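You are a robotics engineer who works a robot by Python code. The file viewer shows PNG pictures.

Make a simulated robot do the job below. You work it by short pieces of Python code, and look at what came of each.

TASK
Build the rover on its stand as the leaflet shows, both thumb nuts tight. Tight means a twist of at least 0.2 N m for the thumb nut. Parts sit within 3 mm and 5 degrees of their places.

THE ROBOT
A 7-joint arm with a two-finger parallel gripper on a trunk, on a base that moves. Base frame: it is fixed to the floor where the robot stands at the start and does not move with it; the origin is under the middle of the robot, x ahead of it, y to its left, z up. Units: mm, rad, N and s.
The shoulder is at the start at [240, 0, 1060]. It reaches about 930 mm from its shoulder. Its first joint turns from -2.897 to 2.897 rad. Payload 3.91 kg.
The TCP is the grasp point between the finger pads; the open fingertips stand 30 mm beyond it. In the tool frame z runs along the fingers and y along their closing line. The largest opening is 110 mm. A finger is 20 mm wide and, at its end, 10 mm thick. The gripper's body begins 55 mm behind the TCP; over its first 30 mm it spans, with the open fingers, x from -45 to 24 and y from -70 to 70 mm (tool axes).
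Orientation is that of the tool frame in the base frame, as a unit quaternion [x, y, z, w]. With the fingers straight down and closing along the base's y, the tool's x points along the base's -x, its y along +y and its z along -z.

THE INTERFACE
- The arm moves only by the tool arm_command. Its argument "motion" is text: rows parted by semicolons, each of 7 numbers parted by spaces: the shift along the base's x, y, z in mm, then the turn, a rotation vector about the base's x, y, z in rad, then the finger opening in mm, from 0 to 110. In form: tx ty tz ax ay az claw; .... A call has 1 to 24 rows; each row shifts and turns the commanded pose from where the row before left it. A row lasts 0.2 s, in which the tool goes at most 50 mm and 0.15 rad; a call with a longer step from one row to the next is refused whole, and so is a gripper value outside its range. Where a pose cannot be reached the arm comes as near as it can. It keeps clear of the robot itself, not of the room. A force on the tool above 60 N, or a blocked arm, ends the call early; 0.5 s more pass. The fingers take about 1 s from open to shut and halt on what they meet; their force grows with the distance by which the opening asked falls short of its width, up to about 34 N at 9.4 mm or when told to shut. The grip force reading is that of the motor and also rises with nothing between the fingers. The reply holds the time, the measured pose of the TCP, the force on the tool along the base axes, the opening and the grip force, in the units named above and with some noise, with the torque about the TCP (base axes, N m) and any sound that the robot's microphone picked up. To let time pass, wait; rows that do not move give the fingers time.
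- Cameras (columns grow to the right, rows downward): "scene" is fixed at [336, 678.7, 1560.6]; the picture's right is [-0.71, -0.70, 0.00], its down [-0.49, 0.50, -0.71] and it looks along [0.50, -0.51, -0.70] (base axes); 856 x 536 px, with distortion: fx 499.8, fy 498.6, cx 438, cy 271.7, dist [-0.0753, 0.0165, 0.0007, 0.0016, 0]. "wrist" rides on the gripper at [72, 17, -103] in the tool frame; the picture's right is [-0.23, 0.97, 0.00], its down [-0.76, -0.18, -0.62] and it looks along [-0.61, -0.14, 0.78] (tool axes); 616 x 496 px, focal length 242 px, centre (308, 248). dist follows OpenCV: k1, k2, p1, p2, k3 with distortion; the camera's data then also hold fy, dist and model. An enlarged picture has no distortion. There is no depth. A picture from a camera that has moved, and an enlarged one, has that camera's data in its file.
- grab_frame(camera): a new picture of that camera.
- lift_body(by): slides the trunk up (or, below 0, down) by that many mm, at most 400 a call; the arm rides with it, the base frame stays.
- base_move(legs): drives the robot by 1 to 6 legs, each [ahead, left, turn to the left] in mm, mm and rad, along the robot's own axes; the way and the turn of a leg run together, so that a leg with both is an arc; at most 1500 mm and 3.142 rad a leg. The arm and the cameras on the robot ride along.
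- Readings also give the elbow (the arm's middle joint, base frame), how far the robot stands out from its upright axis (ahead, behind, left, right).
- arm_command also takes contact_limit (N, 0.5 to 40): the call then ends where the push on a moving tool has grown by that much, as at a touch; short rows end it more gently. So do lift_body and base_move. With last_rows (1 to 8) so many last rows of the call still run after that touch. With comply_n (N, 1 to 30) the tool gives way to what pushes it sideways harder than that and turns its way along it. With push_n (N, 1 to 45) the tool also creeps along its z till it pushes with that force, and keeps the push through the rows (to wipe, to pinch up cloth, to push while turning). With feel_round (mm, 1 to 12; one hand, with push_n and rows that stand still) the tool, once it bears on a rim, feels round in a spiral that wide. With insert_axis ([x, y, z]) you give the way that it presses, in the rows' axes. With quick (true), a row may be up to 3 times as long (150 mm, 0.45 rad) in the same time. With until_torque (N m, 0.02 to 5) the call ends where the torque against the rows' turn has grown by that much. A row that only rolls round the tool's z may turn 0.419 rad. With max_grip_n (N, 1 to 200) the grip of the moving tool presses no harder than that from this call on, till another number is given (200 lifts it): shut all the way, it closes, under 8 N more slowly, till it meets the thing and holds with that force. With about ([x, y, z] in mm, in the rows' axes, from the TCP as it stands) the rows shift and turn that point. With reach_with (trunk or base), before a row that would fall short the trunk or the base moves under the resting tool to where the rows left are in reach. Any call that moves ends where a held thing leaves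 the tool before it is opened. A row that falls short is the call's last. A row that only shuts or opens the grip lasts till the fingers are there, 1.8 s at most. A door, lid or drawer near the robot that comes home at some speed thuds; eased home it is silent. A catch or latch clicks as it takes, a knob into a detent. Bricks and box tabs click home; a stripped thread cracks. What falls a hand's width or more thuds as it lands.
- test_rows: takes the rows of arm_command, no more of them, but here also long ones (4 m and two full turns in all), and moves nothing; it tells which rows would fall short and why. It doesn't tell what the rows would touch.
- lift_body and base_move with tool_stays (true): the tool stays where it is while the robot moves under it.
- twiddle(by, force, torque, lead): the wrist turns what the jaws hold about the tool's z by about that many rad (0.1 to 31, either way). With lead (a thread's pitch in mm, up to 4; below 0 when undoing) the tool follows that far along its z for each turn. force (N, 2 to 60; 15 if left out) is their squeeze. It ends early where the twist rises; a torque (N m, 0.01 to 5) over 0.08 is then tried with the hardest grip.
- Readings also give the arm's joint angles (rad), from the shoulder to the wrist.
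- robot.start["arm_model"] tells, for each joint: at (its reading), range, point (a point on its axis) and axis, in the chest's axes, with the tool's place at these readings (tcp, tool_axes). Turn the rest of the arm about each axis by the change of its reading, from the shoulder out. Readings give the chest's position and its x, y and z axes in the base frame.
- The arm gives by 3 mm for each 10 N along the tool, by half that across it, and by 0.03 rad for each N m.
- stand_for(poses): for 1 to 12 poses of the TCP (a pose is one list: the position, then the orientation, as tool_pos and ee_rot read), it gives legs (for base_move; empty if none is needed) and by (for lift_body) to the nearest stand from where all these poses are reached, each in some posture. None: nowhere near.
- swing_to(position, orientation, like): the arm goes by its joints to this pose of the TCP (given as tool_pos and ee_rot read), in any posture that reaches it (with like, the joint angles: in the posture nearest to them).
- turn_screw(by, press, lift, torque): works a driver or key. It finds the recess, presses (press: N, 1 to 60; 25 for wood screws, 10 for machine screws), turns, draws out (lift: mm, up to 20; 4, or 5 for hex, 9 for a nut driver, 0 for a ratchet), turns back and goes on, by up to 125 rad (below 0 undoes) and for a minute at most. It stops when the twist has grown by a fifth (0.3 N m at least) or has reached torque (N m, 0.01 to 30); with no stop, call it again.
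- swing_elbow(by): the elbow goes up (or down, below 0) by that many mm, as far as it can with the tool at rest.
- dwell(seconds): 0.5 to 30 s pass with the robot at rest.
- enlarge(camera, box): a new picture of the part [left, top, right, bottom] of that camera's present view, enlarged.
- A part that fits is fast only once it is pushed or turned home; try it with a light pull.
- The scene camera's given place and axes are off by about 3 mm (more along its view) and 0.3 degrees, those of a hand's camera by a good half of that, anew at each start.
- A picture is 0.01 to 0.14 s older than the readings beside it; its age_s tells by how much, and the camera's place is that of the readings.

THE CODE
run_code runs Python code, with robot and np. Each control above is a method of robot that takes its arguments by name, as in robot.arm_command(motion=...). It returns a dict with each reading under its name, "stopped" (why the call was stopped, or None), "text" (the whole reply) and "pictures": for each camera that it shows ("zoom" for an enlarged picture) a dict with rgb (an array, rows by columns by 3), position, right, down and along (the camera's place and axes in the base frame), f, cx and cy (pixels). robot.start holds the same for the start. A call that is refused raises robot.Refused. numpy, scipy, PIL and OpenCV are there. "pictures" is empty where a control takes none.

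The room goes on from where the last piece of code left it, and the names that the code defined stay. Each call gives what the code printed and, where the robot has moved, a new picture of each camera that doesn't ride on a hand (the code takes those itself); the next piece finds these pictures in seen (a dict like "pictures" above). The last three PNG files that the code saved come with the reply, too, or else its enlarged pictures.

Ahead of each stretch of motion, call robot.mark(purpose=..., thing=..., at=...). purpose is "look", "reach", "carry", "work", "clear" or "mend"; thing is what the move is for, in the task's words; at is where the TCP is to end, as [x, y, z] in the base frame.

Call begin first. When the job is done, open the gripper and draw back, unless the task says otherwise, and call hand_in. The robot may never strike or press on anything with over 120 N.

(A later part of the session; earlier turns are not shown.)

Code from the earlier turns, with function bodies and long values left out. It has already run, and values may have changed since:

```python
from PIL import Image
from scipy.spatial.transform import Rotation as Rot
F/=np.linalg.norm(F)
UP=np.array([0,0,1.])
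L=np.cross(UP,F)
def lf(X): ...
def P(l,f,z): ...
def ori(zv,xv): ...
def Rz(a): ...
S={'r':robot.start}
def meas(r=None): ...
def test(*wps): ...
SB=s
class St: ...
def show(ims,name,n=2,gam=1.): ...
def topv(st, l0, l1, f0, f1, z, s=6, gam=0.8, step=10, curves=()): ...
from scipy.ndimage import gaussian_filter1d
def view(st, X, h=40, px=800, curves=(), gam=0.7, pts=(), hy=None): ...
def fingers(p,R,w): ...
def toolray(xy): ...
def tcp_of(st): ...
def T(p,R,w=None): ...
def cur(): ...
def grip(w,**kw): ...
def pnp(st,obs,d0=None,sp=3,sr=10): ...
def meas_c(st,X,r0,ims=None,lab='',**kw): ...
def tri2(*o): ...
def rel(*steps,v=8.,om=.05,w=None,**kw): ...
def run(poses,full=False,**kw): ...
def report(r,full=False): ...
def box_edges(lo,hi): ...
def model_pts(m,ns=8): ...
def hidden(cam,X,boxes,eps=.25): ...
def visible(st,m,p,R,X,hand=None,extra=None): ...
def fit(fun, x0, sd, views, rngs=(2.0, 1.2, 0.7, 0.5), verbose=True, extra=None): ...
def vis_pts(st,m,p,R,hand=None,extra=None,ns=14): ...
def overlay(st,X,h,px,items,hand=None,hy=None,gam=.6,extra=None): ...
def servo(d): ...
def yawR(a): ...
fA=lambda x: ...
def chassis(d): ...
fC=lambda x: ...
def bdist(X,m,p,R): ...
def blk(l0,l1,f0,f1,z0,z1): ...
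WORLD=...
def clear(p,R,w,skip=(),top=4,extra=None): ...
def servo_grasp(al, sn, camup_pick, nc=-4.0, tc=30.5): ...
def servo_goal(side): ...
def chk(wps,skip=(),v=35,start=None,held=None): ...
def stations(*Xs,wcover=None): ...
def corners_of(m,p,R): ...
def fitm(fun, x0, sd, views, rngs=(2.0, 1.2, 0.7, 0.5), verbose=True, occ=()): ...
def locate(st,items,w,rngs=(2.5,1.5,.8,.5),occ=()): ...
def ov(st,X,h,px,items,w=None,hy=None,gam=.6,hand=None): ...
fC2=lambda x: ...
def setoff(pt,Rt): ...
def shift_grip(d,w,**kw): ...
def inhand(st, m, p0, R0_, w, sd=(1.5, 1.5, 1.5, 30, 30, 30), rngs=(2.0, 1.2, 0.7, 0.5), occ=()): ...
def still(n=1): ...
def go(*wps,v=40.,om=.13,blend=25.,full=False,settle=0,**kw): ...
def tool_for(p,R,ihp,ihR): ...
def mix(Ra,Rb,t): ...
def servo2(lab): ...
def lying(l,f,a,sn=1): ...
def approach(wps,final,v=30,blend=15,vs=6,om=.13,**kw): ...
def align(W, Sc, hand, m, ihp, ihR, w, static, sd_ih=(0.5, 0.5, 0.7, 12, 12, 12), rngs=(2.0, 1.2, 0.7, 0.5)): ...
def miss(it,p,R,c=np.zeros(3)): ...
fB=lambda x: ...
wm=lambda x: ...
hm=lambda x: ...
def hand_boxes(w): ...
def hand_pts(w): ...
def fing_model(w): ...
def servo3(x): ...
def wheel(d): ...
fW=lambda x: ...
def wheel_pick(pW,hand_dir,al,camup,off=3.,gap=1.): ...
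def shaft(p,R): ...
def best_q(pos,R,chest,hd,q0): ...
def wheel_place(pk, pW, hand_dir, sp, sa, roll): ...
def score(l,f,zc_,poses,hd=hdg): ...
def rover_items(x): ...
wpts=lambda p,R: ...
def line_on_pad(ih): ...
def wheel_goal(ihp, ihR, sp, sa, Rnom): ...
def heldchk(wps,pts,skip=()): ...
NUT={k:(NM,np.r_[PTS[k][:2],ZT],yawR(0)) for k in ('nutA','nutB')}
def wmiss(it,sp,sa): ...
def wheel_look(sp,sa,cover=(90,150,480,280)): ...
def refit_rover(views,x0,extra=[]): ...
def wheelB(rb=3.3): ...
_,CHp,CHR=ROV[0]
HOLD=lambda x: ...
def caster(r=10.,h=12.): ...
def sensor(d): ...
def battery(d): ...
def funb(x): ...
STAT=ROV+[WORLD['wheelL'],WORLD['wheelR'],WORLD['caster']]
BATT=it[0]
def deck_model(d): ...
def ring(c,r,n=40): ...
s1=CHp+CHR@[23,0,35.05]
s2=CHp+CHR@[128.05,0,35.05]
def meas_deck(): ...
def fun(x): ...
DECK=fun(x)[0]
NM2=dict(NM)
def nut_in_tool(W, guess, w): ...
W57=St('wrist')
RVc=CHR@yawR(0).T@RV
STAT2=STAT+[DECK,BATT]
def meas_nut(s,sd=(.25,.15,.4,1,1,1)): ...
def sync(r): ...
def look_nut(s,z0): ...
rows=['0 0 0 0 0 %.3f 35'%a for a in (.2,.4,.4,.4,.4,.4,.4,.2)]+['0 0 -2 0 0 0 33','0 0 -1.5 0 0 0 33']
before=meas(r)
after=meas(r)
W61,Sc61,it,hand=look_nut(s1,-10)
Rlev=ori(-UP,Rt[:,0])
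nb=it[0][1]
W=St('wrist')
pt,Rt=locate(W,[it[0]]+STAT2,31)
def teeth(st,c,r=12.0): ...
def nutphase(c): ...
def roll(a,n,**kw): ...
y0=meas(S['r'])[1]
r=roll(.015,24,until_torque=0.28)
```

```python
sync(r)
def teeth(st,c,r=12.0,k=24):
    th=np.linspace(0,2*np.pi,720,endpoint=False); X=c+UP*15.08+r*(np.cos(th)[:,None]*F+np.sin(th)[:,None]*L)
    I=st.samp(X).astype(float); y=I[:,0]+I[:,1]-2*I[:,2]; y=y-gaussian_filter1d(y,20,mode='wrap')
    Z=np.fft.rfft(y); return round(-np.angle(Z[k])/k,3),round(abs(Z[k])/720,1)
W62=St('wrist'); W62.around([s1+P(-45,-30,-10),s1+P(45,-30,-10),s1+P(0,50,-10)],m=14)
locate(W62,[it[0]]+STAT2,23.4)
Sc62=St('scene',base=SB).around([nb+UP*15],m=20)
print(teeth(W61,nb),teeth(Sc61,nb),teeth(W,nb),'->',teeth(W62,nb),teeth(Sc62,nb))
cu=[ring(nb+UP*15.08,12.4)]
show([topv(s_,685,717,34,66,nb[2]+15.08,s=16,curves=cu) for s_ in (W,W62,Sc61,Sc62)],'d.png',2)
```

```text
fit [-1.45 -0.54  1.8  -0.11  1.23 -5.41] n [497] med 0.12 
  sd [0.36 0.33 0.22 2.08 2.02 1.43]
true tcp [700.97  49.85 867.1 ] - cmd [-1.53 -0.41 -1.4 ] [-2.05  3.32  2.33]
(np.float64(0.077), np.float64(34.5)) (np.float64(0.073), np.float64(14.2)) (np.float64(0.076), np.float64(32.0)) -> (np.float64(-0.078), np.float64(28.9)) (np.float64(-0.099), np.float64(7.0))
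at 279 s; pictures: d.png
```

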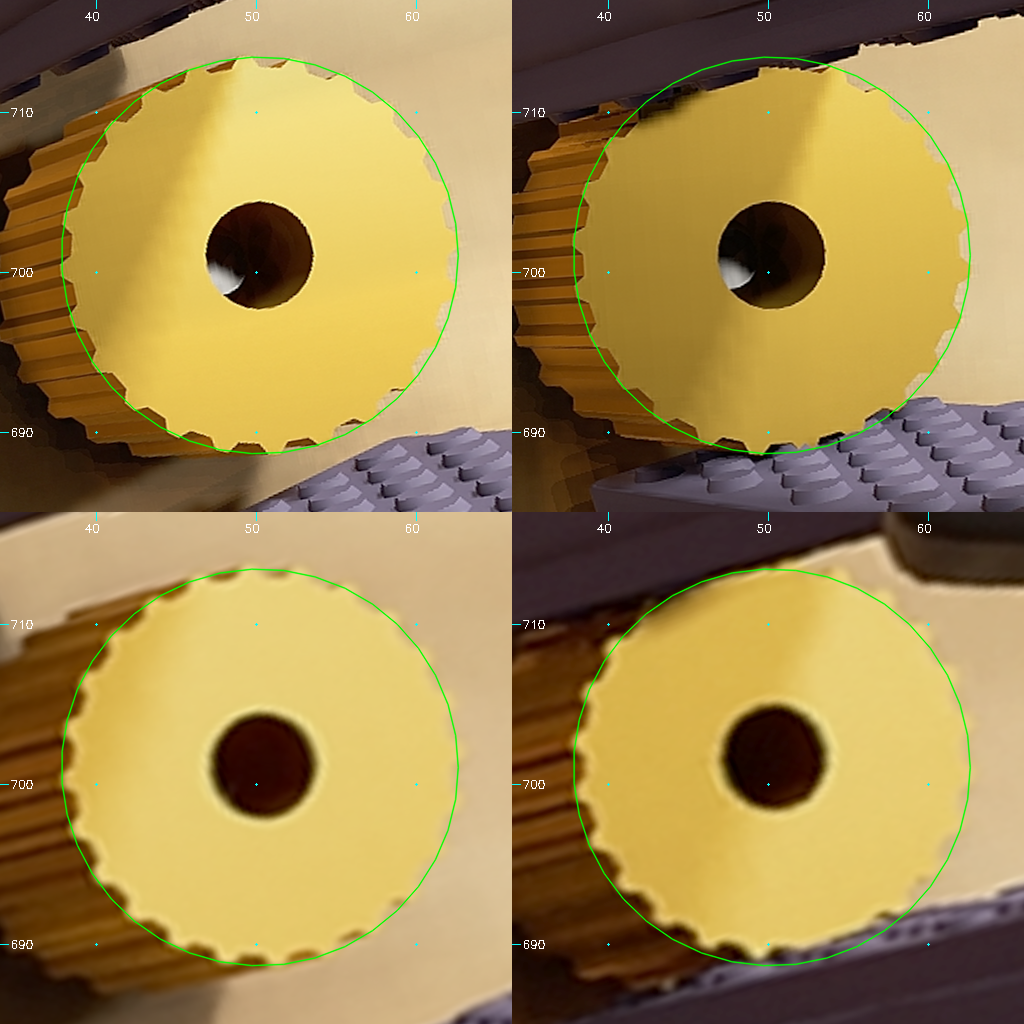

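```python
r=robot.arm_command(motion='; '.join(['0 0 0 0 0 -0.015 0']*4),until_torque=0.42)
sync(r); print(r['stopped'],r['ft_torque'],r['joint angles'][-1],[k for k in r if k not in robot.start])
print([robot.grab_frame(camera='wrist').get('ft_torque') for i in range(4)])
```

```text
None [0.1, -0.03, 0.22] -0.286 ["joints allow a turn about the tool's z of"]
[None, None, None, None]
at 281 s; pictures: scene
```

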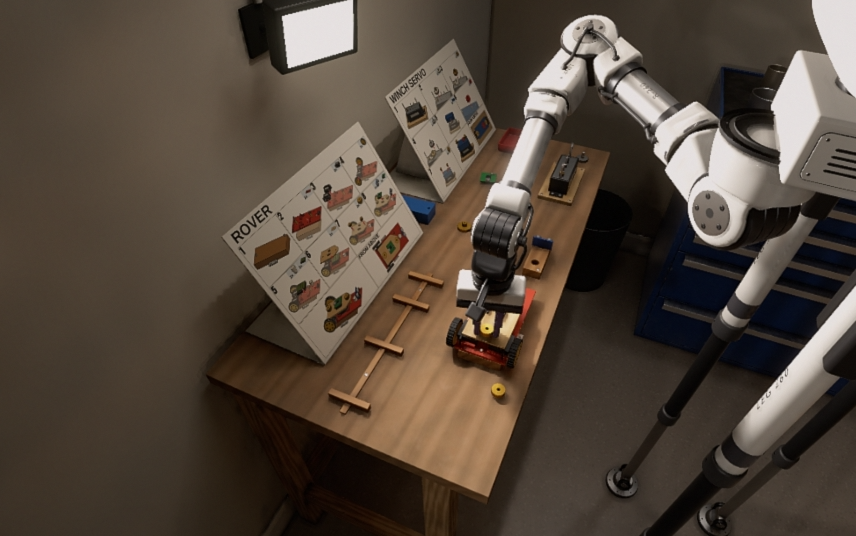

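```python
log=[]
for i in range(4):
    r=robot.arm_command(motion='; '.join(['0 0 0 0 0 -0.025 0']*4),until_torque=0.2); sync(r)
    log.append((r['stopped'],r['ft_torque'],r['contact_force'],r['joint angles'][-1],r.get('heard'))); print(log[-1])
    if r['stopped'] or r['ft_torque'][2]>=0.30: break
W63=St('wrist'); W63.around([s1+P(-45,-30,-10),s1+P(45,-30,-10),s1+P(0,50,-10)],m=14)
locate(W63,[it[0]]+STAT2,23.4); print(teeth(W63,nb))
Image.new('RGB',(8,8)).save('d.png')
```

```text
(None, [-0.01, 0.0, 0.25], [1.0, -1.1, -3.6], -0.188, None)
(None, [0.03, -0.01, 0.31], [2.0, 2.7, -3.2], -0.089, None)
fit [ 0.15 -0.18  2.07 -0.81  1.83 -6.18] n [487] med 0.15 
  sd [0.36 0.34 0.25 2.2  2.05 1.54]
true tcp [700.86  49.93 867.02] - cmd [-2.01  0.07 -1.68] [-2.75  1.94  6.  ]
(np.float64(-0.059), np.float64(14.5))
at 283 s; pictures: scene, d.png
```

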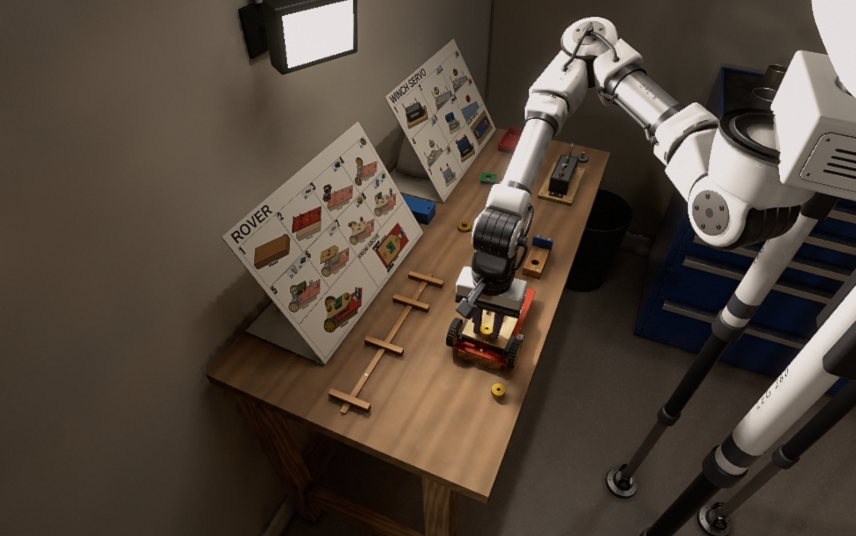

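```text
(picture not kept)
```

```python
NUT1=(NM2,nb.copy(),yawR(0)); STAT3=STAT2+[NUT1]
WORLD['nutB']=(dict(box=[((-12.5,-12.5,0),(12.5,12.5,15.1))]),nb.copy(),yawR(0))
pt,Rt=tcp_of(W63); setoff(pt,Rt); S['off']=P(-1.5,-0.3,-1.2); S['roff']=np.array([-2,1.5,3])/1000
p0,R0_=cur()
Ra=Rz(1.25)@RVc; Rb=Rz(2.3)@RVc
pn=NUT['nutA'][1]+UP*(4.2+30)
wps=[T(p0+UP*24,R0_,36),T(P(665,-8,892),mix(R0_,Ra,.7),40),T(pn+UP*52,Ra,40)]
fin=[T(pn+UP*14,Ra,40)]
chk(wps+fin,skip=('nutB',),start=(S['cp'],S['cR'],34))
up2=[T(pn,Ra,40),T(pn+UP*70,Ra,40),T(s2+UP*50,Rb,40),T(s2+UP*28,Rb,40)]
test(*wps,*fin,*up2,*[T(s2+UP*28,Rz(-k)@Rb,40) for k in (1,2,3,4,5,5.3)])
```

```text
min clearance (5.0, 'nutA', [7.0, -20.0, 30.0], [650.0, -30.0, 829.0])
every row is in reach
at 283 s; pictures: scene
```

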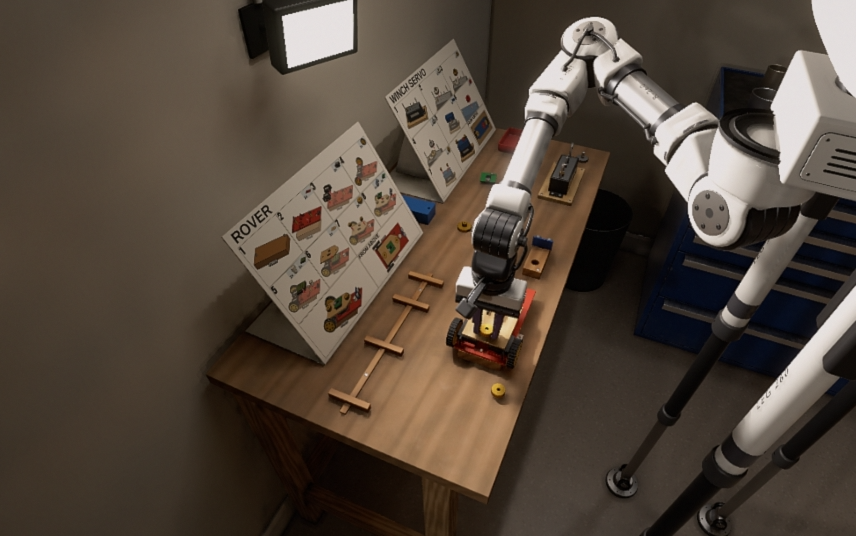

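```python
wps[0]=T(p0+UP*27,R0_,37)
chk(wps+fin,skip=[k for k in WORLD if k!='nutB'],start=(S['cp'],S['cR'],36))
robot.mark(purpose='clear',thing='thumb nut',at=(p0+UP*27).tolist())
grip(36)
robot.mark(purpose='reach',thing='thumb nut',at=pn.tolist())
approach(wps,fin,v=34,blend=10,vs=9,om=.14)
W64,Sc64,hand=stations(NUT['nutA'][1]+P(-20,-20,0),NUT['nutA'][1]+P(20,20,15),CHp+CHR@[-10,50,0],CHp+CHR@[-10,-60,0],CHp+CHR@[30,-60,30])
pt,Rt=locate(W64,[NUT['nutA']]+STAT3,40)
c=NUT['nutA'][1]; print('nut in tool',Rt.T@(c-pt))
show([ov(W64,c+UP*8,70,700,[NUT['nutA']]+STAT3,w=40)],'d.png',1)
```

```text
min clearance (4.5, 'nutB', [-10.0, -18.0, 30.0], [703.0, 50.0, 874.0])
t 283.4 lf [700.59  48.56 868.6 ] err lf [-2.28 -1.31 -0.1 ] rerr [ 1.68 -1.07 -7.21] 
 F(lf) [-0.37 -0.14  0.1 ] T [-0.01  0.01  0.02] w 36.4 g 0.2 q [0.822, 1.826, -2.004, 2.388, -1.712, 1.089, -0.079] 
  {'mean force': [0.55, 0.53, -1.2]} 
t 287.7 lf [649.17 -29.59 830.2 ] err lf [-0.65  0.56  0.8 ] rerr [  0.01   1.56 -16.3 ] 
 F(lf) [-1.08  0.01 -0.4 ] T [ 0.01 -0.02  0.  ] w 40.4 g 0.1 q [0.508, 1.758, -2.093, 2.402, -1.843, 1.086, -0.894] 
  {} 
cam tcp - cmd [-1.95  0.13  2.68] [ -2.6   -0.84 -16.74]
fit [ 0.41 -0.21  0.28 -0.04  1.   -0.51] n [191] med 0.07 
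  sd [0.44 0.38 0.77 2.24 2.12 1.91]
true tcp [648.17 -30.47 831.74] - cmd [-1.65 -0.32  2.34] [ -2.15  -0.97 -15.73]
nut in tool [-0.02  0.05 51.74]
at 288 s; pictures: scene, d.png
```

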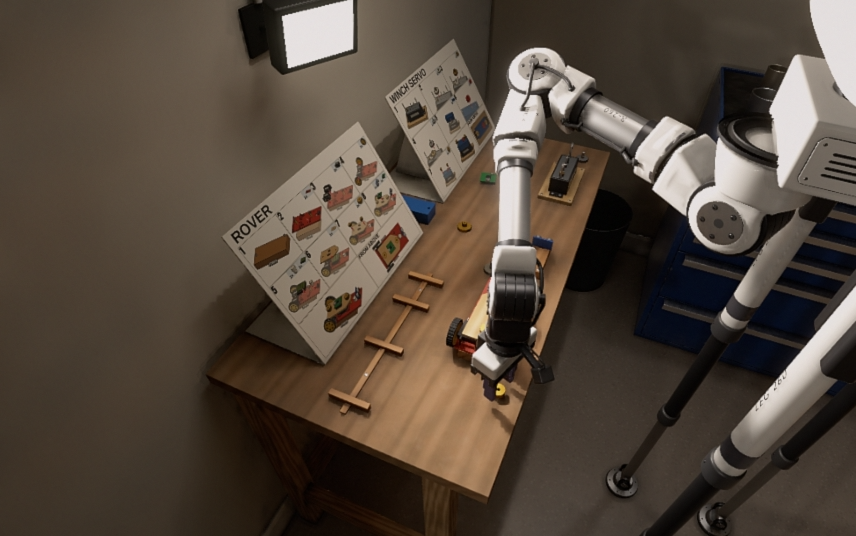

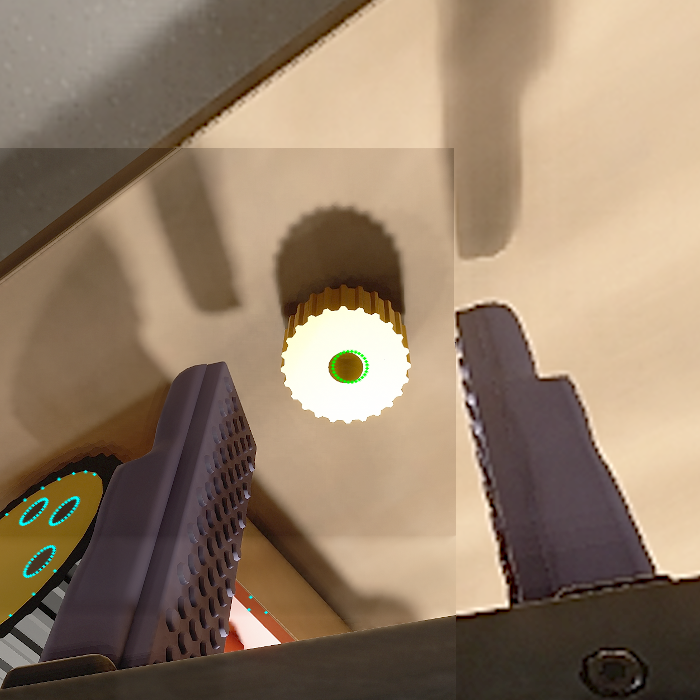

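```python
W64.d=np.zeros(6); pt,Rt=locate(W64,[NUT['nutA']],40); print('nut in tool',Rt.T@(c-pt))
setoff(pt,Rt); S['off'][2]=1.0
go(T(pn,Ra,34),v=8,om=.05,blend=2,contact_limit=6)
W65,Sc65,hand=stations(c+P(-22,-22,0),c+P(22,22,15),c+P(0,0,60))
pt,Rt=locate(W65,[NUT['nutA']],34); print('nut in tool',Rt.T@(c-pt), 'lf',lf(c-pt))
show([view(W65,c+UP*8,30,700,curves=[ring(c+UP*15.08,3.32),ring(c+UP*15.08,12.4)]+fingers(pt,Rt,S['r']['width'])),view(Sc65,c+UP*8,35,700,curves=[ring(c+UP*15.08,3.32),ring(c+UP*15.08,12.4)]+fingers(pt,Rt,S['r']['width']))],'d.png',2)
```

```text
fit [ 1.22 -0.28 -0.01  0.2   0.82  0.16] n [27] med 0.03 
  sd [0.41 0.45 1.16 2.37 2.38 2.5 ]
true tcp [648.39 -31.27 831.9 ] - cmd [-1.44 -1.11  2.5 ] [ -1.83  -0.79 -16.35]
nut in tool [-0.09 -0.79 51.9 ]
t 288.9 lf [648.61 -28.95 813.7 ] err lf [-1.15  0.39  0.5 ] rerr [ -1.83  -0.79 -15.66] 
 F(lf) [0.34 0.24 0.7 ] T [-0.   -0.04  0.03] w 34.3 g 0.1 q [0.492, 1.728, -2.135, 2.381, -1.89, 1.073, -0.901] 
  {} 
cam tcp - cmd [-0.93 -1.57  0.81] [ -0.4   -3.88 -15.93]
fit [ 0.1  -0.11  0.01  0.07  0.06  0.01] n [26] med 0.02 
  sd [0.38 0.4  1.17 2.4  2.4  2.5 ]
true tcp [648.81 -31.05 813.92] - cmd [-0.95 -1.71  0.72] [ -0.34  -3.82 -15.89]
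nut in tool [ 0.38 -0.77 33.92] lf [ -0.49   0.6  -33.92]
at 289 s; pictures: scene, d.png
```

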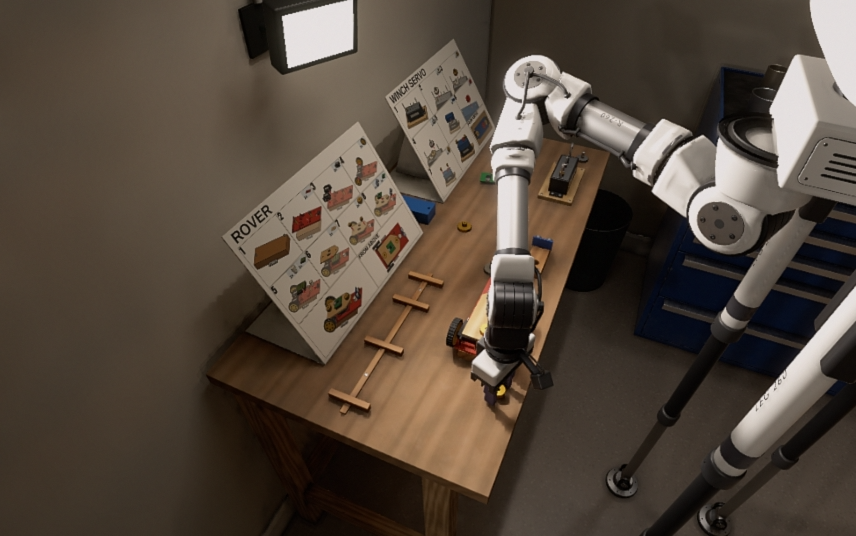

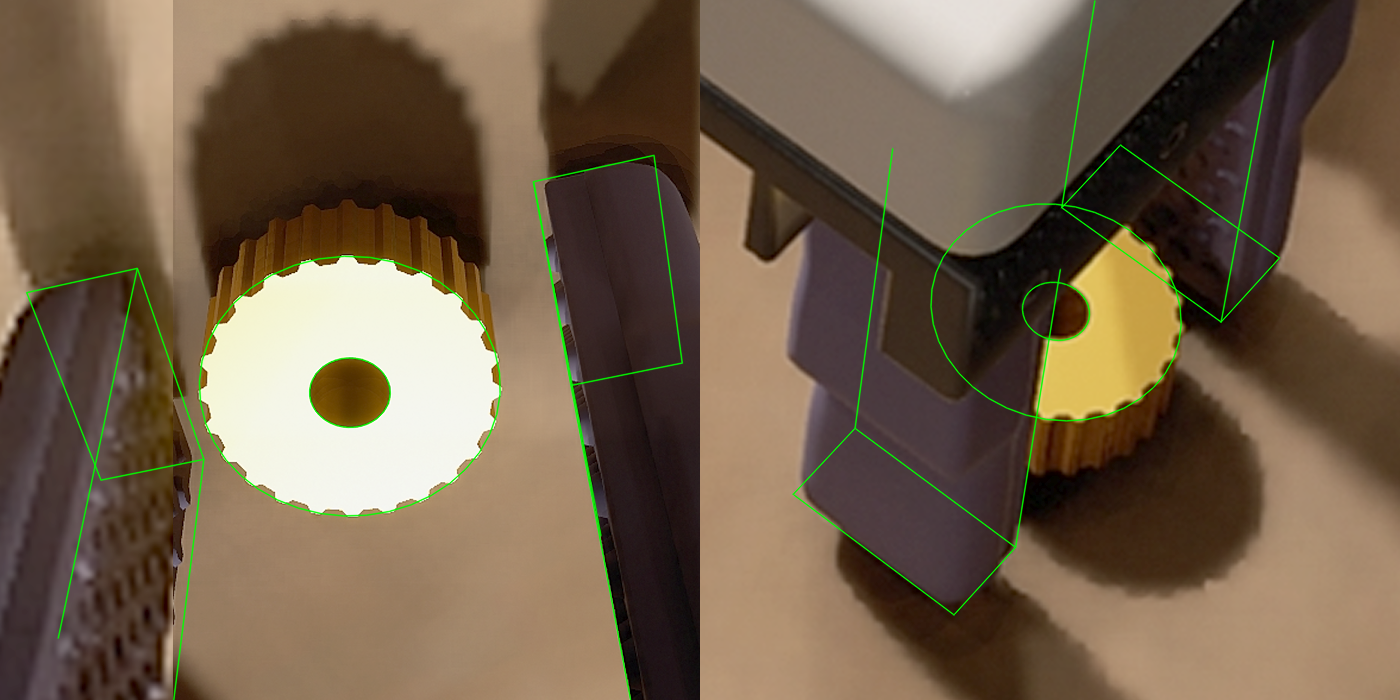

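```python
shift_grip(P(-0.45,0.55,0),0,max_grip_n=18)
w_=S['r']['width']
W66,Sc66,hand=stations(c+P(-22,-22,0),c+P(22,22,15),c+P(0,0,40))
pt,Rt=locate(W66,[NUT['nutA']],w_); print('nut in tool',Rt.T@(c-pt))
def nut_scale(W,c):
    # radius of the knurl (half way up the teeth) on the plane of the top face
    th=np.linspace(0,2*np.pi,1440,endpoint=False); rs=np.arange(10.8,13.2,.02); N=np.cos(th)[:,None]*F+np.sin(th)[:,None]*L
    I=W.samp(c+UP*15.08+rs[None,:,None]*N[:,None,:]).astype(float); ref=I[:,:8].mean(1,keepdims=True); D=np.linalg.norm(I-ref,axis=2)
    e=rs[np.argmax(D>.5*D[:,-10:].mean(1,keepdims=True),1)]; xa=tcp_of(W)[1][:,0]; cs=N@xa
    return [np.percentile(e[m],[15,85]) for m in (cs>.7,cs<-.7)]
print(nut_scale(W66,c),nut_scale(W57,NUT['nutB'][1]),nut_scale(W62,nb))
ihp=Rt.T@(c-pt); ihR=Rt.T@yawR(0)
show([view(W66,c+UP*8,30,700,curves=[ring(c+UP*15.08,3.32),ring(c+UP*15.08,12.4)]+fingers(pt,Rt,w_)),view(Sc66,c+UP*8,35,700,curves=[ring(c+UP*15.08,3.32),ring(c+UP*15.08,12.4)]+fingers(pt,Rt,w_))],'d.png',2)
```

```text
t 290.2 lf [648.81 -28.66 815.2 ] err lf [-0.5   0.13  2.  ] rerr [ -1.83  -0.79 -15.66] 
 F(lf) [ 0.63 -0.51  0.2 ] T [ 0.04 -0.01  0.  ] w 24.3 g 17.2 q [0.496, 1.73, -2.136, 2.384, -1.892, 1.072, -0.901] 
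  {} 
cam tcp - cmd [-0.07 -1.14  1.1 ] [ -1.09  -2.32 -15.96]
fit [-0.03 -0.78 -0.09  0.48 -0.02 -0.  ] n [28] med 0.02 
  sd [0.38 0.4  1.16 2.4  2.4  2.5 ]
true tcp [648.62 -30.28 813.85] - cmd [-0.69 -1.49  0.65] [ -1.02  -1.84 -15.97]
nut in tool [ 0.38  0.05 33.85]
[array([11.76, 12.48]), array([11.8 , 12.52])] [array([11.66, 12.46]), array([11.82, 12.52])] [array([11.78, 12.5 ]), array([11.74, 12.44])]
at 290 s; pictures: scene, d.png
```

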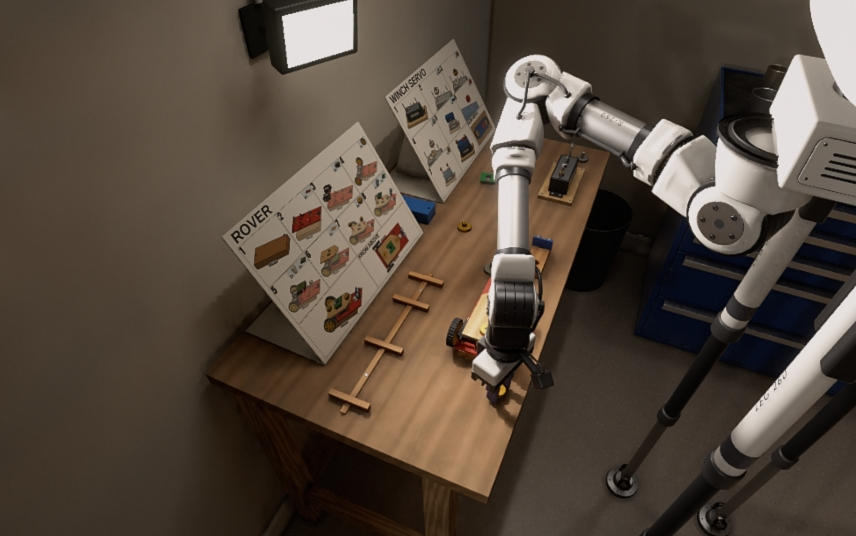

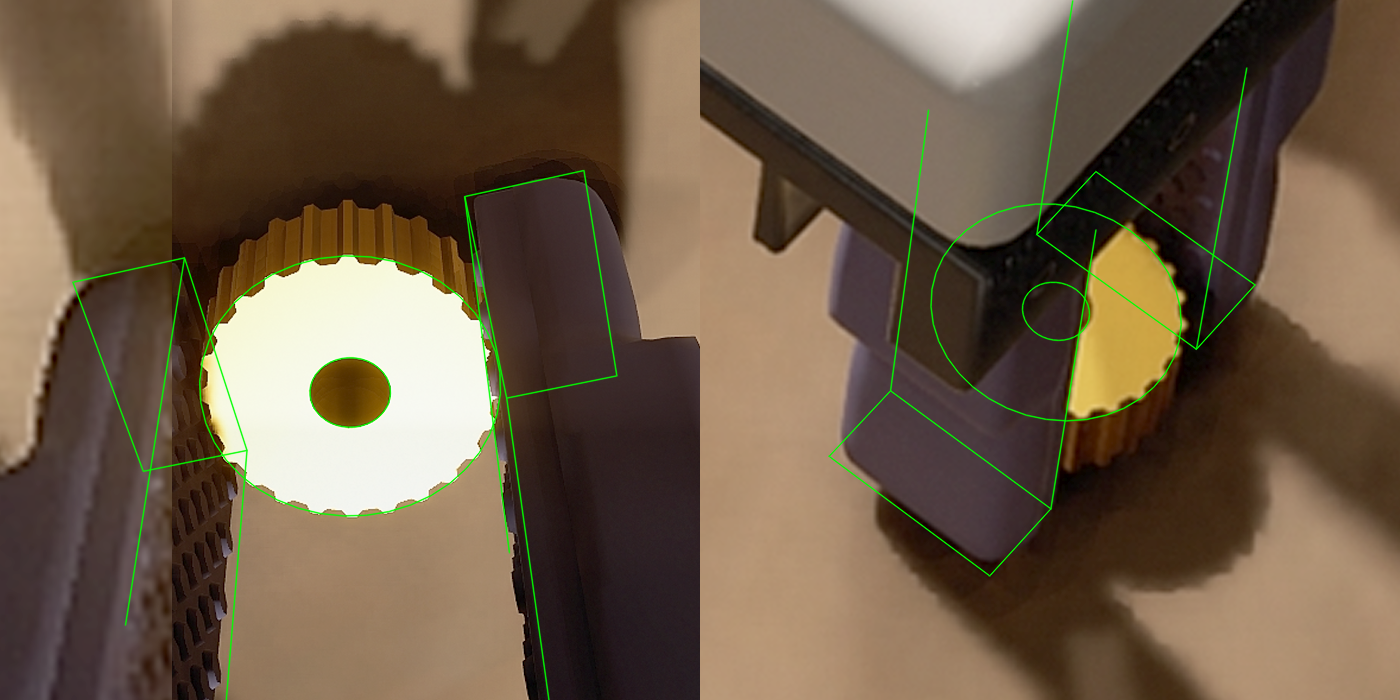

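```python
S['off']=P(-0.8,-0.8,0.0); S['roff']=np.array([-1,-1,-15])/1000
Rt_=Rb; pt_=s2-Rt_@ihp
p0,R0_=cur()
wps=[T(p0+UP*50,mix(R0_,Rt_,.15)),T(P(660,-5,898),mix(R0_,Rt_,.4)),T(P(695,135,898),Rt_),T(pt_+UP*16,Rt_)]
fin=[T(pt_+UP*4,Rt_)]
pts=np.array([ihp+ihR@[12.5*np.cos(a),12.5*np.sin(a),0] for a in np.linspace(0,6.28,16)]+[ihp])
heldchk(wps,pts,skip=('nutA','table'))
chk(wps+fin,skip=('nutA','table'),start=(S['cp'],S['cR'],24))
robot.mark(purpose='carry',thing='thumb nut',at=pt_.tolist())
approach(wps,fin,v=36,blend=14,vs=6,om=.14)
def moved(items,x):
    c0=CHp+CHR@[70,0,0]; Q=Rz(x[2]); return [(m,c0+Q@(p-c0)+P(x[0],x[1],0),Q@R) for m,p,R in items]
XR=np.zeros(3); XD=np.zeros(3)
def scene_rover(Sc,hand,extra=()):
    global XR,XD
    x=fitm(lambda x:moved(STAT+[BATT,NUT1],x[:3])+moved([DECK],x[3:]),np.r_[XR,XD],[.6,.6,.006]*2,[(Sc,hand)],occ=list(extra))
    XR,XD=x[:3],x[3:]; return moved(STAT+[BATT,NUT1],XR)+moved([DECK],XD)
def meas_nut2(sd=(.25,.15,.4,1,1,1)):
    W,Sc,hand=stations(CHp+CHR@[-20,66,20],CHp+CHR@[-20,-66,20],CHp+CHR@[190,50,0],CHp+CHR@[190,-50,0],s2+UP*30,CHp+CHR@[0,42,45],CHp+CHR@[0,-42,45])
    st=scene_rover(Sc,hand); s=st[0][1]+st[0][2]@[128.05,0,35.05]; print('stud',lf(s))
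    it,hand=align(W,Sc,hand,NM2,ihp,ihR,w_,st,sd_ih=sd)
    d,a=miss(it[0],s,it[0][2]); print('tool z tilt (l,f) mrad',lf(hand[1][:,2])[:2]*1000,'axis - stud',lf(hand[0]+hand[1][:,2]*25-s))
    c=it[0][1]
    show([ov(W,s+UP*5,65,700,it,w=w_),view(Sc,s+UP*5,25,700,curves=[ring(s,2),ring(c+UP*15.08,3.32),ring(c+UP*15.08,12.4),ring(c,6)])],'d.png',2)
    return W,Sc,it,hand,d,s
W67,Sc67,it,hand,d,s2n=meas_nut2()
```

```text
held clearance (16.0, 'chassis', [702.0, 156.0, 893.0])
min clearance (10.9, 'chassis', [1.0, 12.0, 30.0], [702.0, 156.0, 881.0])
t 293.4 lf [700.76 156.45 881.3 ] err lf [-0.79  0.53  0.45] rerr [ -0.6   -5.45 -17.17] 
 F(lf) [ 0.16 -0.69  0.4 ] T [-0.03 -0.    0.01] w 24.3 g 17.0 q [1.169, 1.913, -1.977, 2.431, -1.649, 1.051, -2.66] 
  {} 
cam tcp - cmd [-1.16  0.22  0.06] [  0.86  -3.25 -17.7 ]
fit [ 0.41 -0.65 -0.01 -0.13 -0.37 -0.01] n [661] med 0.13 
  sd [0.09 0.09 0.   0.08 0.11 0.  ]
stud [700.5  154.69 843.  ]
fit [ 0.26 -0.56  1.65  0.53 -1.21  1.43 -0.02 -0.   -0.04 -0.    0.    0.  ] n [670, 664] med 0.15 
  sd [0.33 0.35 0.2  1.98 1.53 0.99 0.19 0.11 0.31 1.   1.   1.  ]
true tcp - cmd [-0.75 -0.14 -1.61] [  0.42  -2.95 -19.57]
part - goal (l,f,z) [0.08 1.28 2.42] rot (l,f,z) mrad [0. 0. 0.]
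tool z tilt (l,f) mrad [ 2.34 -0.6 ] axis - stud [ 0.36  1.08 11.24]
at 293 s; pictures: scene, d.png
```

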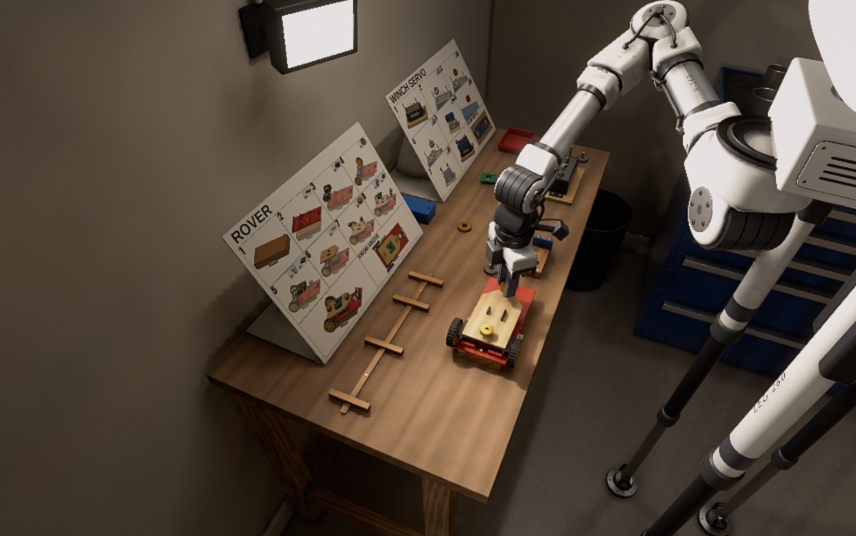

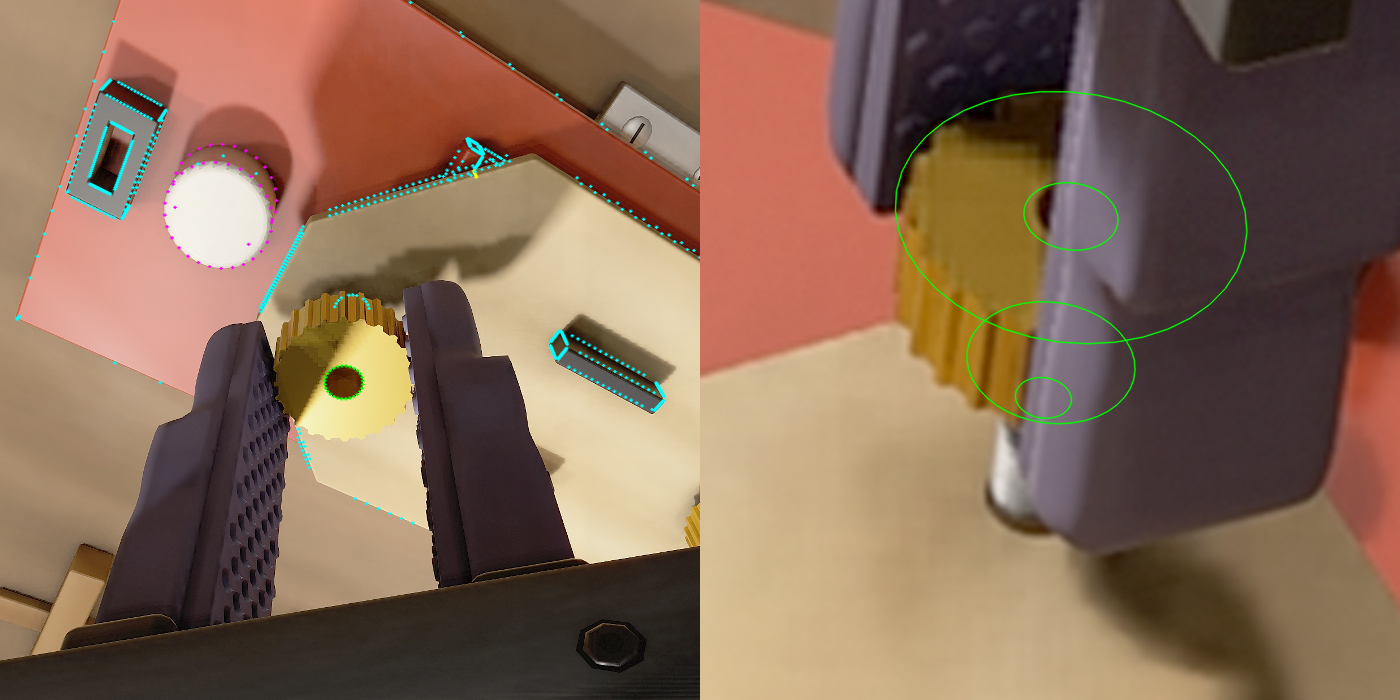

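```python
rel(P(-0.15,-1.0,-1.2),P(0,0,-8.5),v=1.8,contact_limit=4)
W68,Sc68,it,hand,d,s2n=meas_nut2()
```

```text
t 295.4 lf [701.13 155.2  872.1 ] err lf [-0.26  0.28  0.95] rerr [  1.1   -4.4  -17.17] 
 F(lf) [ 0.45 -0.04 -1.9 ] T [ 0.02 -0.    0.02] w 24.3 g 16.5 q [1.157, 1.897, -2.002, 2.424, -1.676, 1.044, -2.648] 
  {} 
cam tcp - cmd [-2.13  0.22  0.13] [  1.29  -4.13 -15.99]
fit [ 0.5  -0.65 -0.01 -0.12 -0.3  -0.01] n [635] med 0.15 
  sd [0.12 0.09 0.   0.07 0.12 0.  ]
stud [700.47 154.69 843.  ]
fit [-0.32  0.54  1.23 -1.08  0.44  0.76 -0.01 -0.   -0.02 -0.    0.    0.  ] n [502, 637] med 0.15 
  sd [0.34 0.36 0.2  2.15 1.69 0.96 0.19 0.11 0.31 1.   1.   1.  ]
true tcp - cmd [-0.87 -0.17 -0.41] [  2.64  -4.19 -16.31]
part - goal (l,f,z) [-0.09  0.2  -6.08] rot (l,f,z) mrad [0. 0. 0.]
tool z tilt (l,f) mrad [ 4.31 -2.21] axis - stud [0.17 0.01 2.74]
at 295 s; pictures: scene, d.png
```

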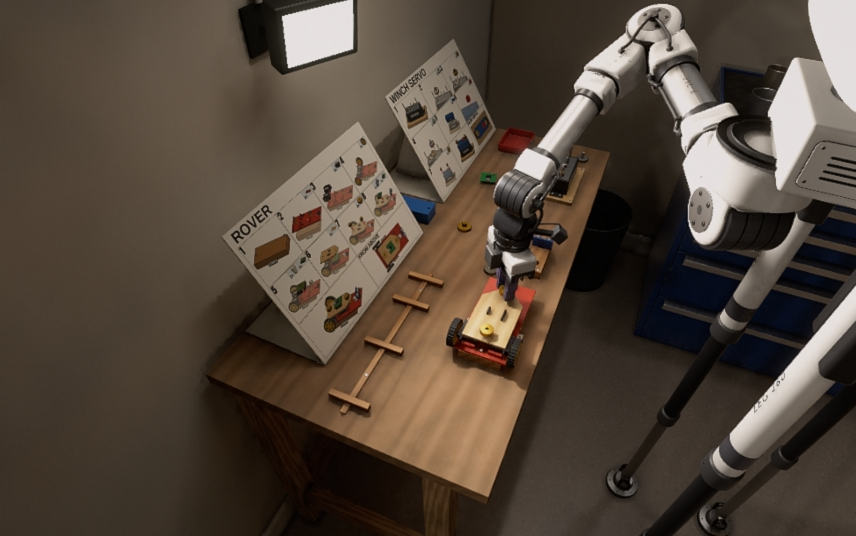

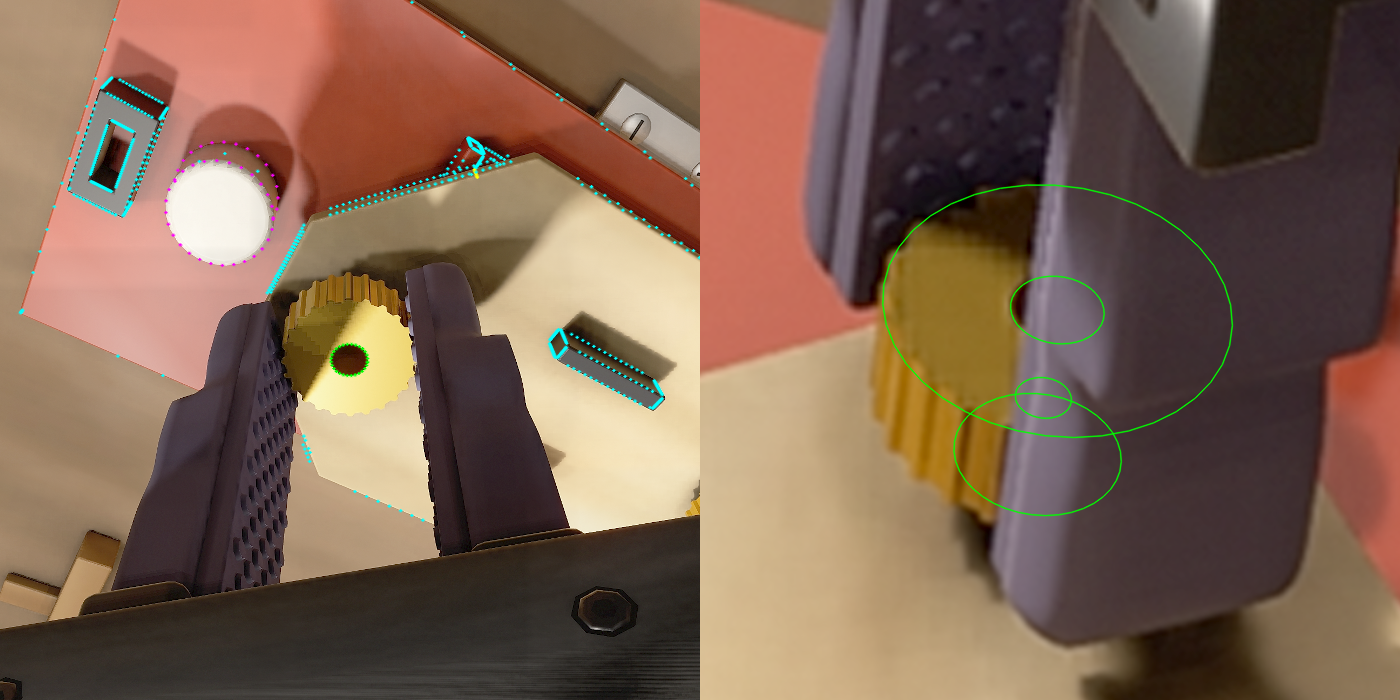

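```python
robot.mark(purpose='work',thing='thumb nut',at=(hand[0]-UP*4.2).tolist())
def rollrows(total,w,step=.4):
    n=int(np.ceil(abs(total)/step))+1; a=np.ones(n); a[0]=a[-1]=.5; a*=total/a.sum()
    return ['0 0 0 0 0 %.4f %.1f'%(-k,w) for k in a]
def rep(r): 
    sync(r); print(r['time'],lf(meas(r)[0]),'F',lf(np.array(r['contact_force'])),'T',lf(np.array(r['ft_torque'])),'w',r['width'],'q',r['joint angles'],r['stopped'],[(k,r[k]) for k in r if k not in robot.start and not k.startswith('joints allow') and not k.startswith('stopped')])
r=robot.arm_command(motion='; '.join(rollrows(5.3,0)),until_torque=0.15); rep(r)
def look2(z0):
    W,Sc,hand=stations(CHp+CHR@[-20,66,20],CHp+CHR@[-20,-66,20],CHp+CHR@[190,50,0],CHp+CHR@[190,-50,0],s2+UP*30,CHp+CHR@[0,42,45],CHp+CHR@[0,-42,45])
    st=scene_rover(Sc,hand); s=st[0][1]+st[0][2]@[128.05,0,35.05]
    def fun(x):
        W.d=x[:6].copy(); return [(NM2,s+P(x[6],x[7],x[8]),yawR(0))]+st
    x=fitm(fun,np.r_[np.zeros(8),z0],[1.2]*3+[2.5]*3+[.15,.15,3],[(W,(0,0,hand[2])),(Sc,hand)],(2.5,1.5,.8,.5),verbose=False)
    it=fun(x); pt,Rt=tcp_of(W); c=it[0][1]
    print('nut bottom',lf(c),'rel stud tip',x[6:],'true tcp',lf(pt),'nut in tool',Rt.T@(c-pt),'tilt',lf(Rt[:,2])[:2]*1000,'axis-stud',lf(pt+25*Rt[:,2]-s))
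    show([ov(W,s+UP*5,65,700,it,w=hand[2]),view(Sc,s+UP*0,25,700,curves=[ring(c+UP*15.08,3.32),ring(c+UP*15.08,12.4)])],'d.png',2)
    return W,Sc,it,(pt,Rt,hand[2])
W69,Sc69,it,hand=look2(-6.9)
```

```text
298.8 [701.39 155.09 871.6 ] F [ 2.61 -0.38 -2.5 ] T [0.06 0.12 0.05] w 24.4 q [1.295, 1.511, -1.824, 2.423, -1.803, 1.447, 2.58] None []
cam tcp - cmd [ 0.1  -0.31 -0.77] [-1.27  0.92 -0.29]
fit [ 0.53 -0.82 -0.01 -0.09 -0.6  -0.01] n [730] med 0.15 
  sd [0.06 0.08 0.   0.07 0.11 0.  ]
nut bottom [700.5  154.57 836.07] rel stud tip [ 0.04  0.06 -6.93] true tcp [700.57 154.22 870.02] nut in tool [ 0.37  0.13 33.95] tilt [ 0.03 -0.96] axis-stud [ 0.11 -0.32  2.02]
at 299 s; pictures: scene, d.png
```

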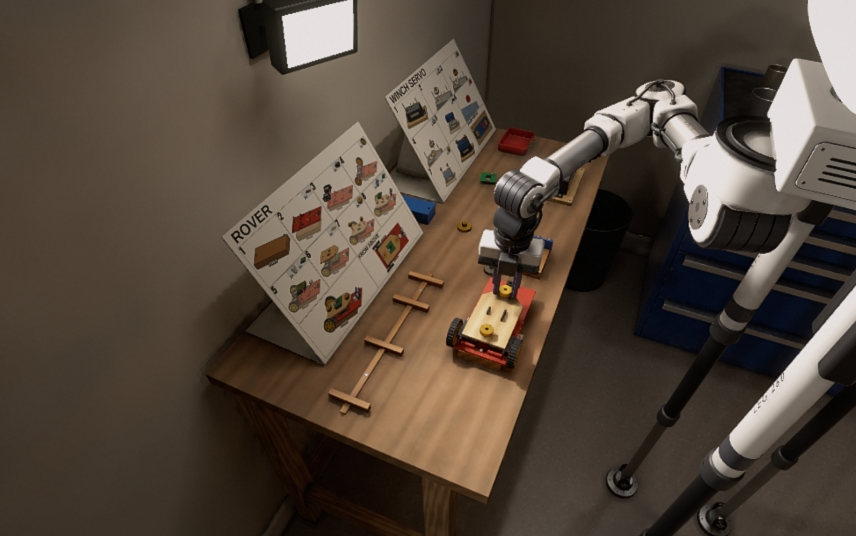

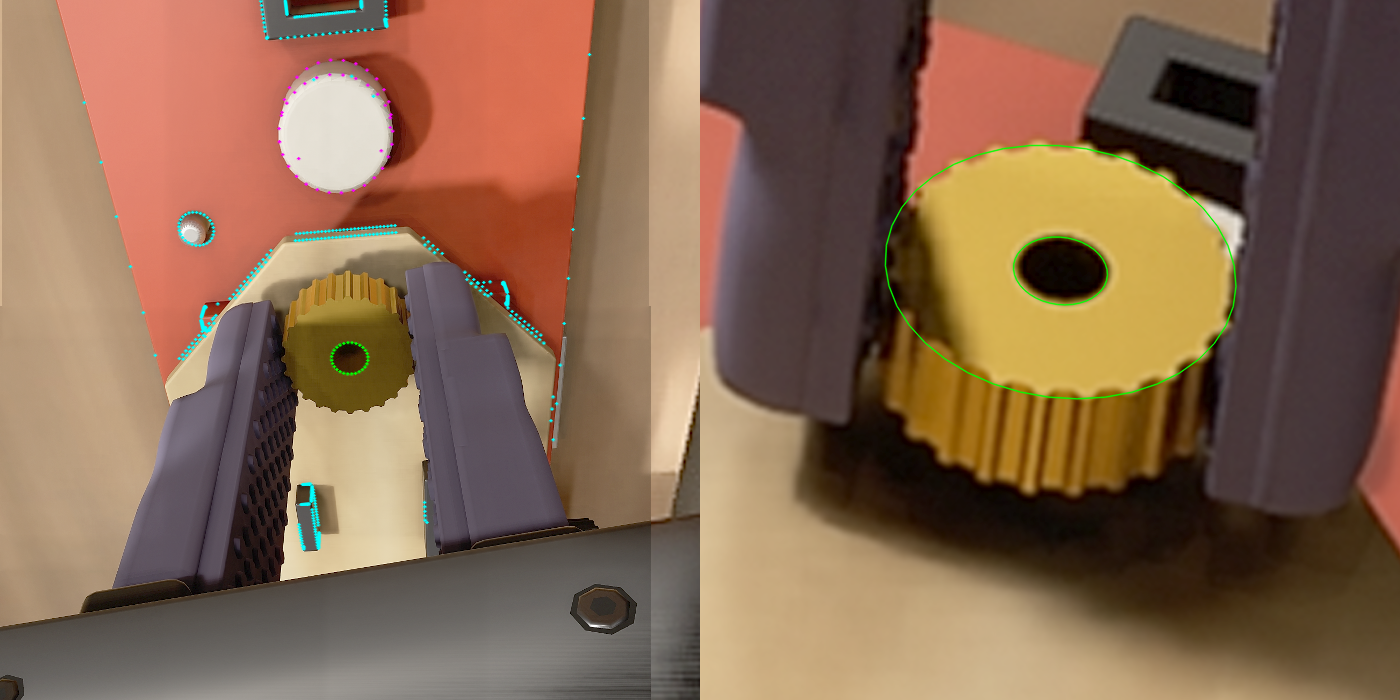

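```python
def stroke(back,fwd,dz,ut=0.15,dl=0,df=0,**kw):
    d=P(dl,df,-dz)
    rows=['0 0 0 0 0 0 33']+rollrows(-back,33)+['%.3f %.3f %.3f 0 0 0 33'%tuple(d),'0 0 0 0 0 0 0']
    r=robot.arm_command(motion='; '.join(rows),**kw); rep(r)
    if r['stopped'] or not fwd: return r
    r=robot.arm_command(motion='; '.join(rollrows(fwd,0)),until_torque=ut); rep(r); return r
for k,(b,f_,dz,dl) in enumerate([(5.35,5.45,1.0,-.2),(5.45,5.45,.87,0),(5.45,5.45,.87,0)]):
    r=stroke(b,f_,dz,dl=dl)
    if r['stopped'] or np.linalg.norm(r['contact_force'])>9: break
W70,Sc70,it,hand=look2(-9.5)
```

```text
303.9 [702.28 153.07 872.5 ] F [ 2.14 -1.1   0.  ] T [0.02 0.04 0.01] w 24.0 q [1.155, 1.899, -2.004, 2.426, -1.679, 1.037, -2.695] None []
307.4 [701.29 155.37 871.2 ] F [ 2.92  0.48 -0.2 ] T [0.   0.1  0.08] w 23.9 q [1.304, 1.459, -1.845, 2.417, -1.857, 1.471, 2.674] None []
312.9 [701.03 154.09 871.3 ] F [0.74 3.07 0.1 ] T [ 0.01  0.01 -0.02] w 23.7 q [1.133, 1.908, -2.039, 2.419, -1.696, 1.011, -2.684] None []
316.4 [700.49 155.49 872.6 ] F [2.7 1.9 0.7] T [-0.04  0.02  0.03] w 23.5 q [1.306, 1.464, -1.843, 2.417, -1.85, 1.47, 2.67] None []
322.1 [700.95 155.13 871.5 ] F [1.44 0.45 5.5 ] T [ 0.   -0.03  0.01] w 24.0 q [1.133, 1.906, -2.051, 2.416, -1.703, 0.998, -2.686] None []
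325.5 [700.85 154.56 869.6 ] F [1.48 2.28 1.6 ] T [-0.06 -0.02  0.01] w 23.9 q [1.312, 1.429, -1.836, 2.412, -1.864, 1.497, 2.653] None []
cam tcp - cmd [0.14 0.54 1.81] [ 0.22 -1.69  0.91]
fit [ 0.45 -1.27 -0.01 -0.32 -0.92 -0.01] n [675] med 0.15 
  sd [0.06 0.09 0.   0.07 0.11 0.  ]
nut bottom [700.61 154.14 833.11] rel stud tip [ 0.03  0.07 -9.89] true tcp [700.58 154.26 868.84] nut in tool [-0.01  0.11 35.73] tilt [ 3.9  -3.42] axis-stud [0.11 0.11 0.84]
at 325 s; pictures: scene, d.png
```

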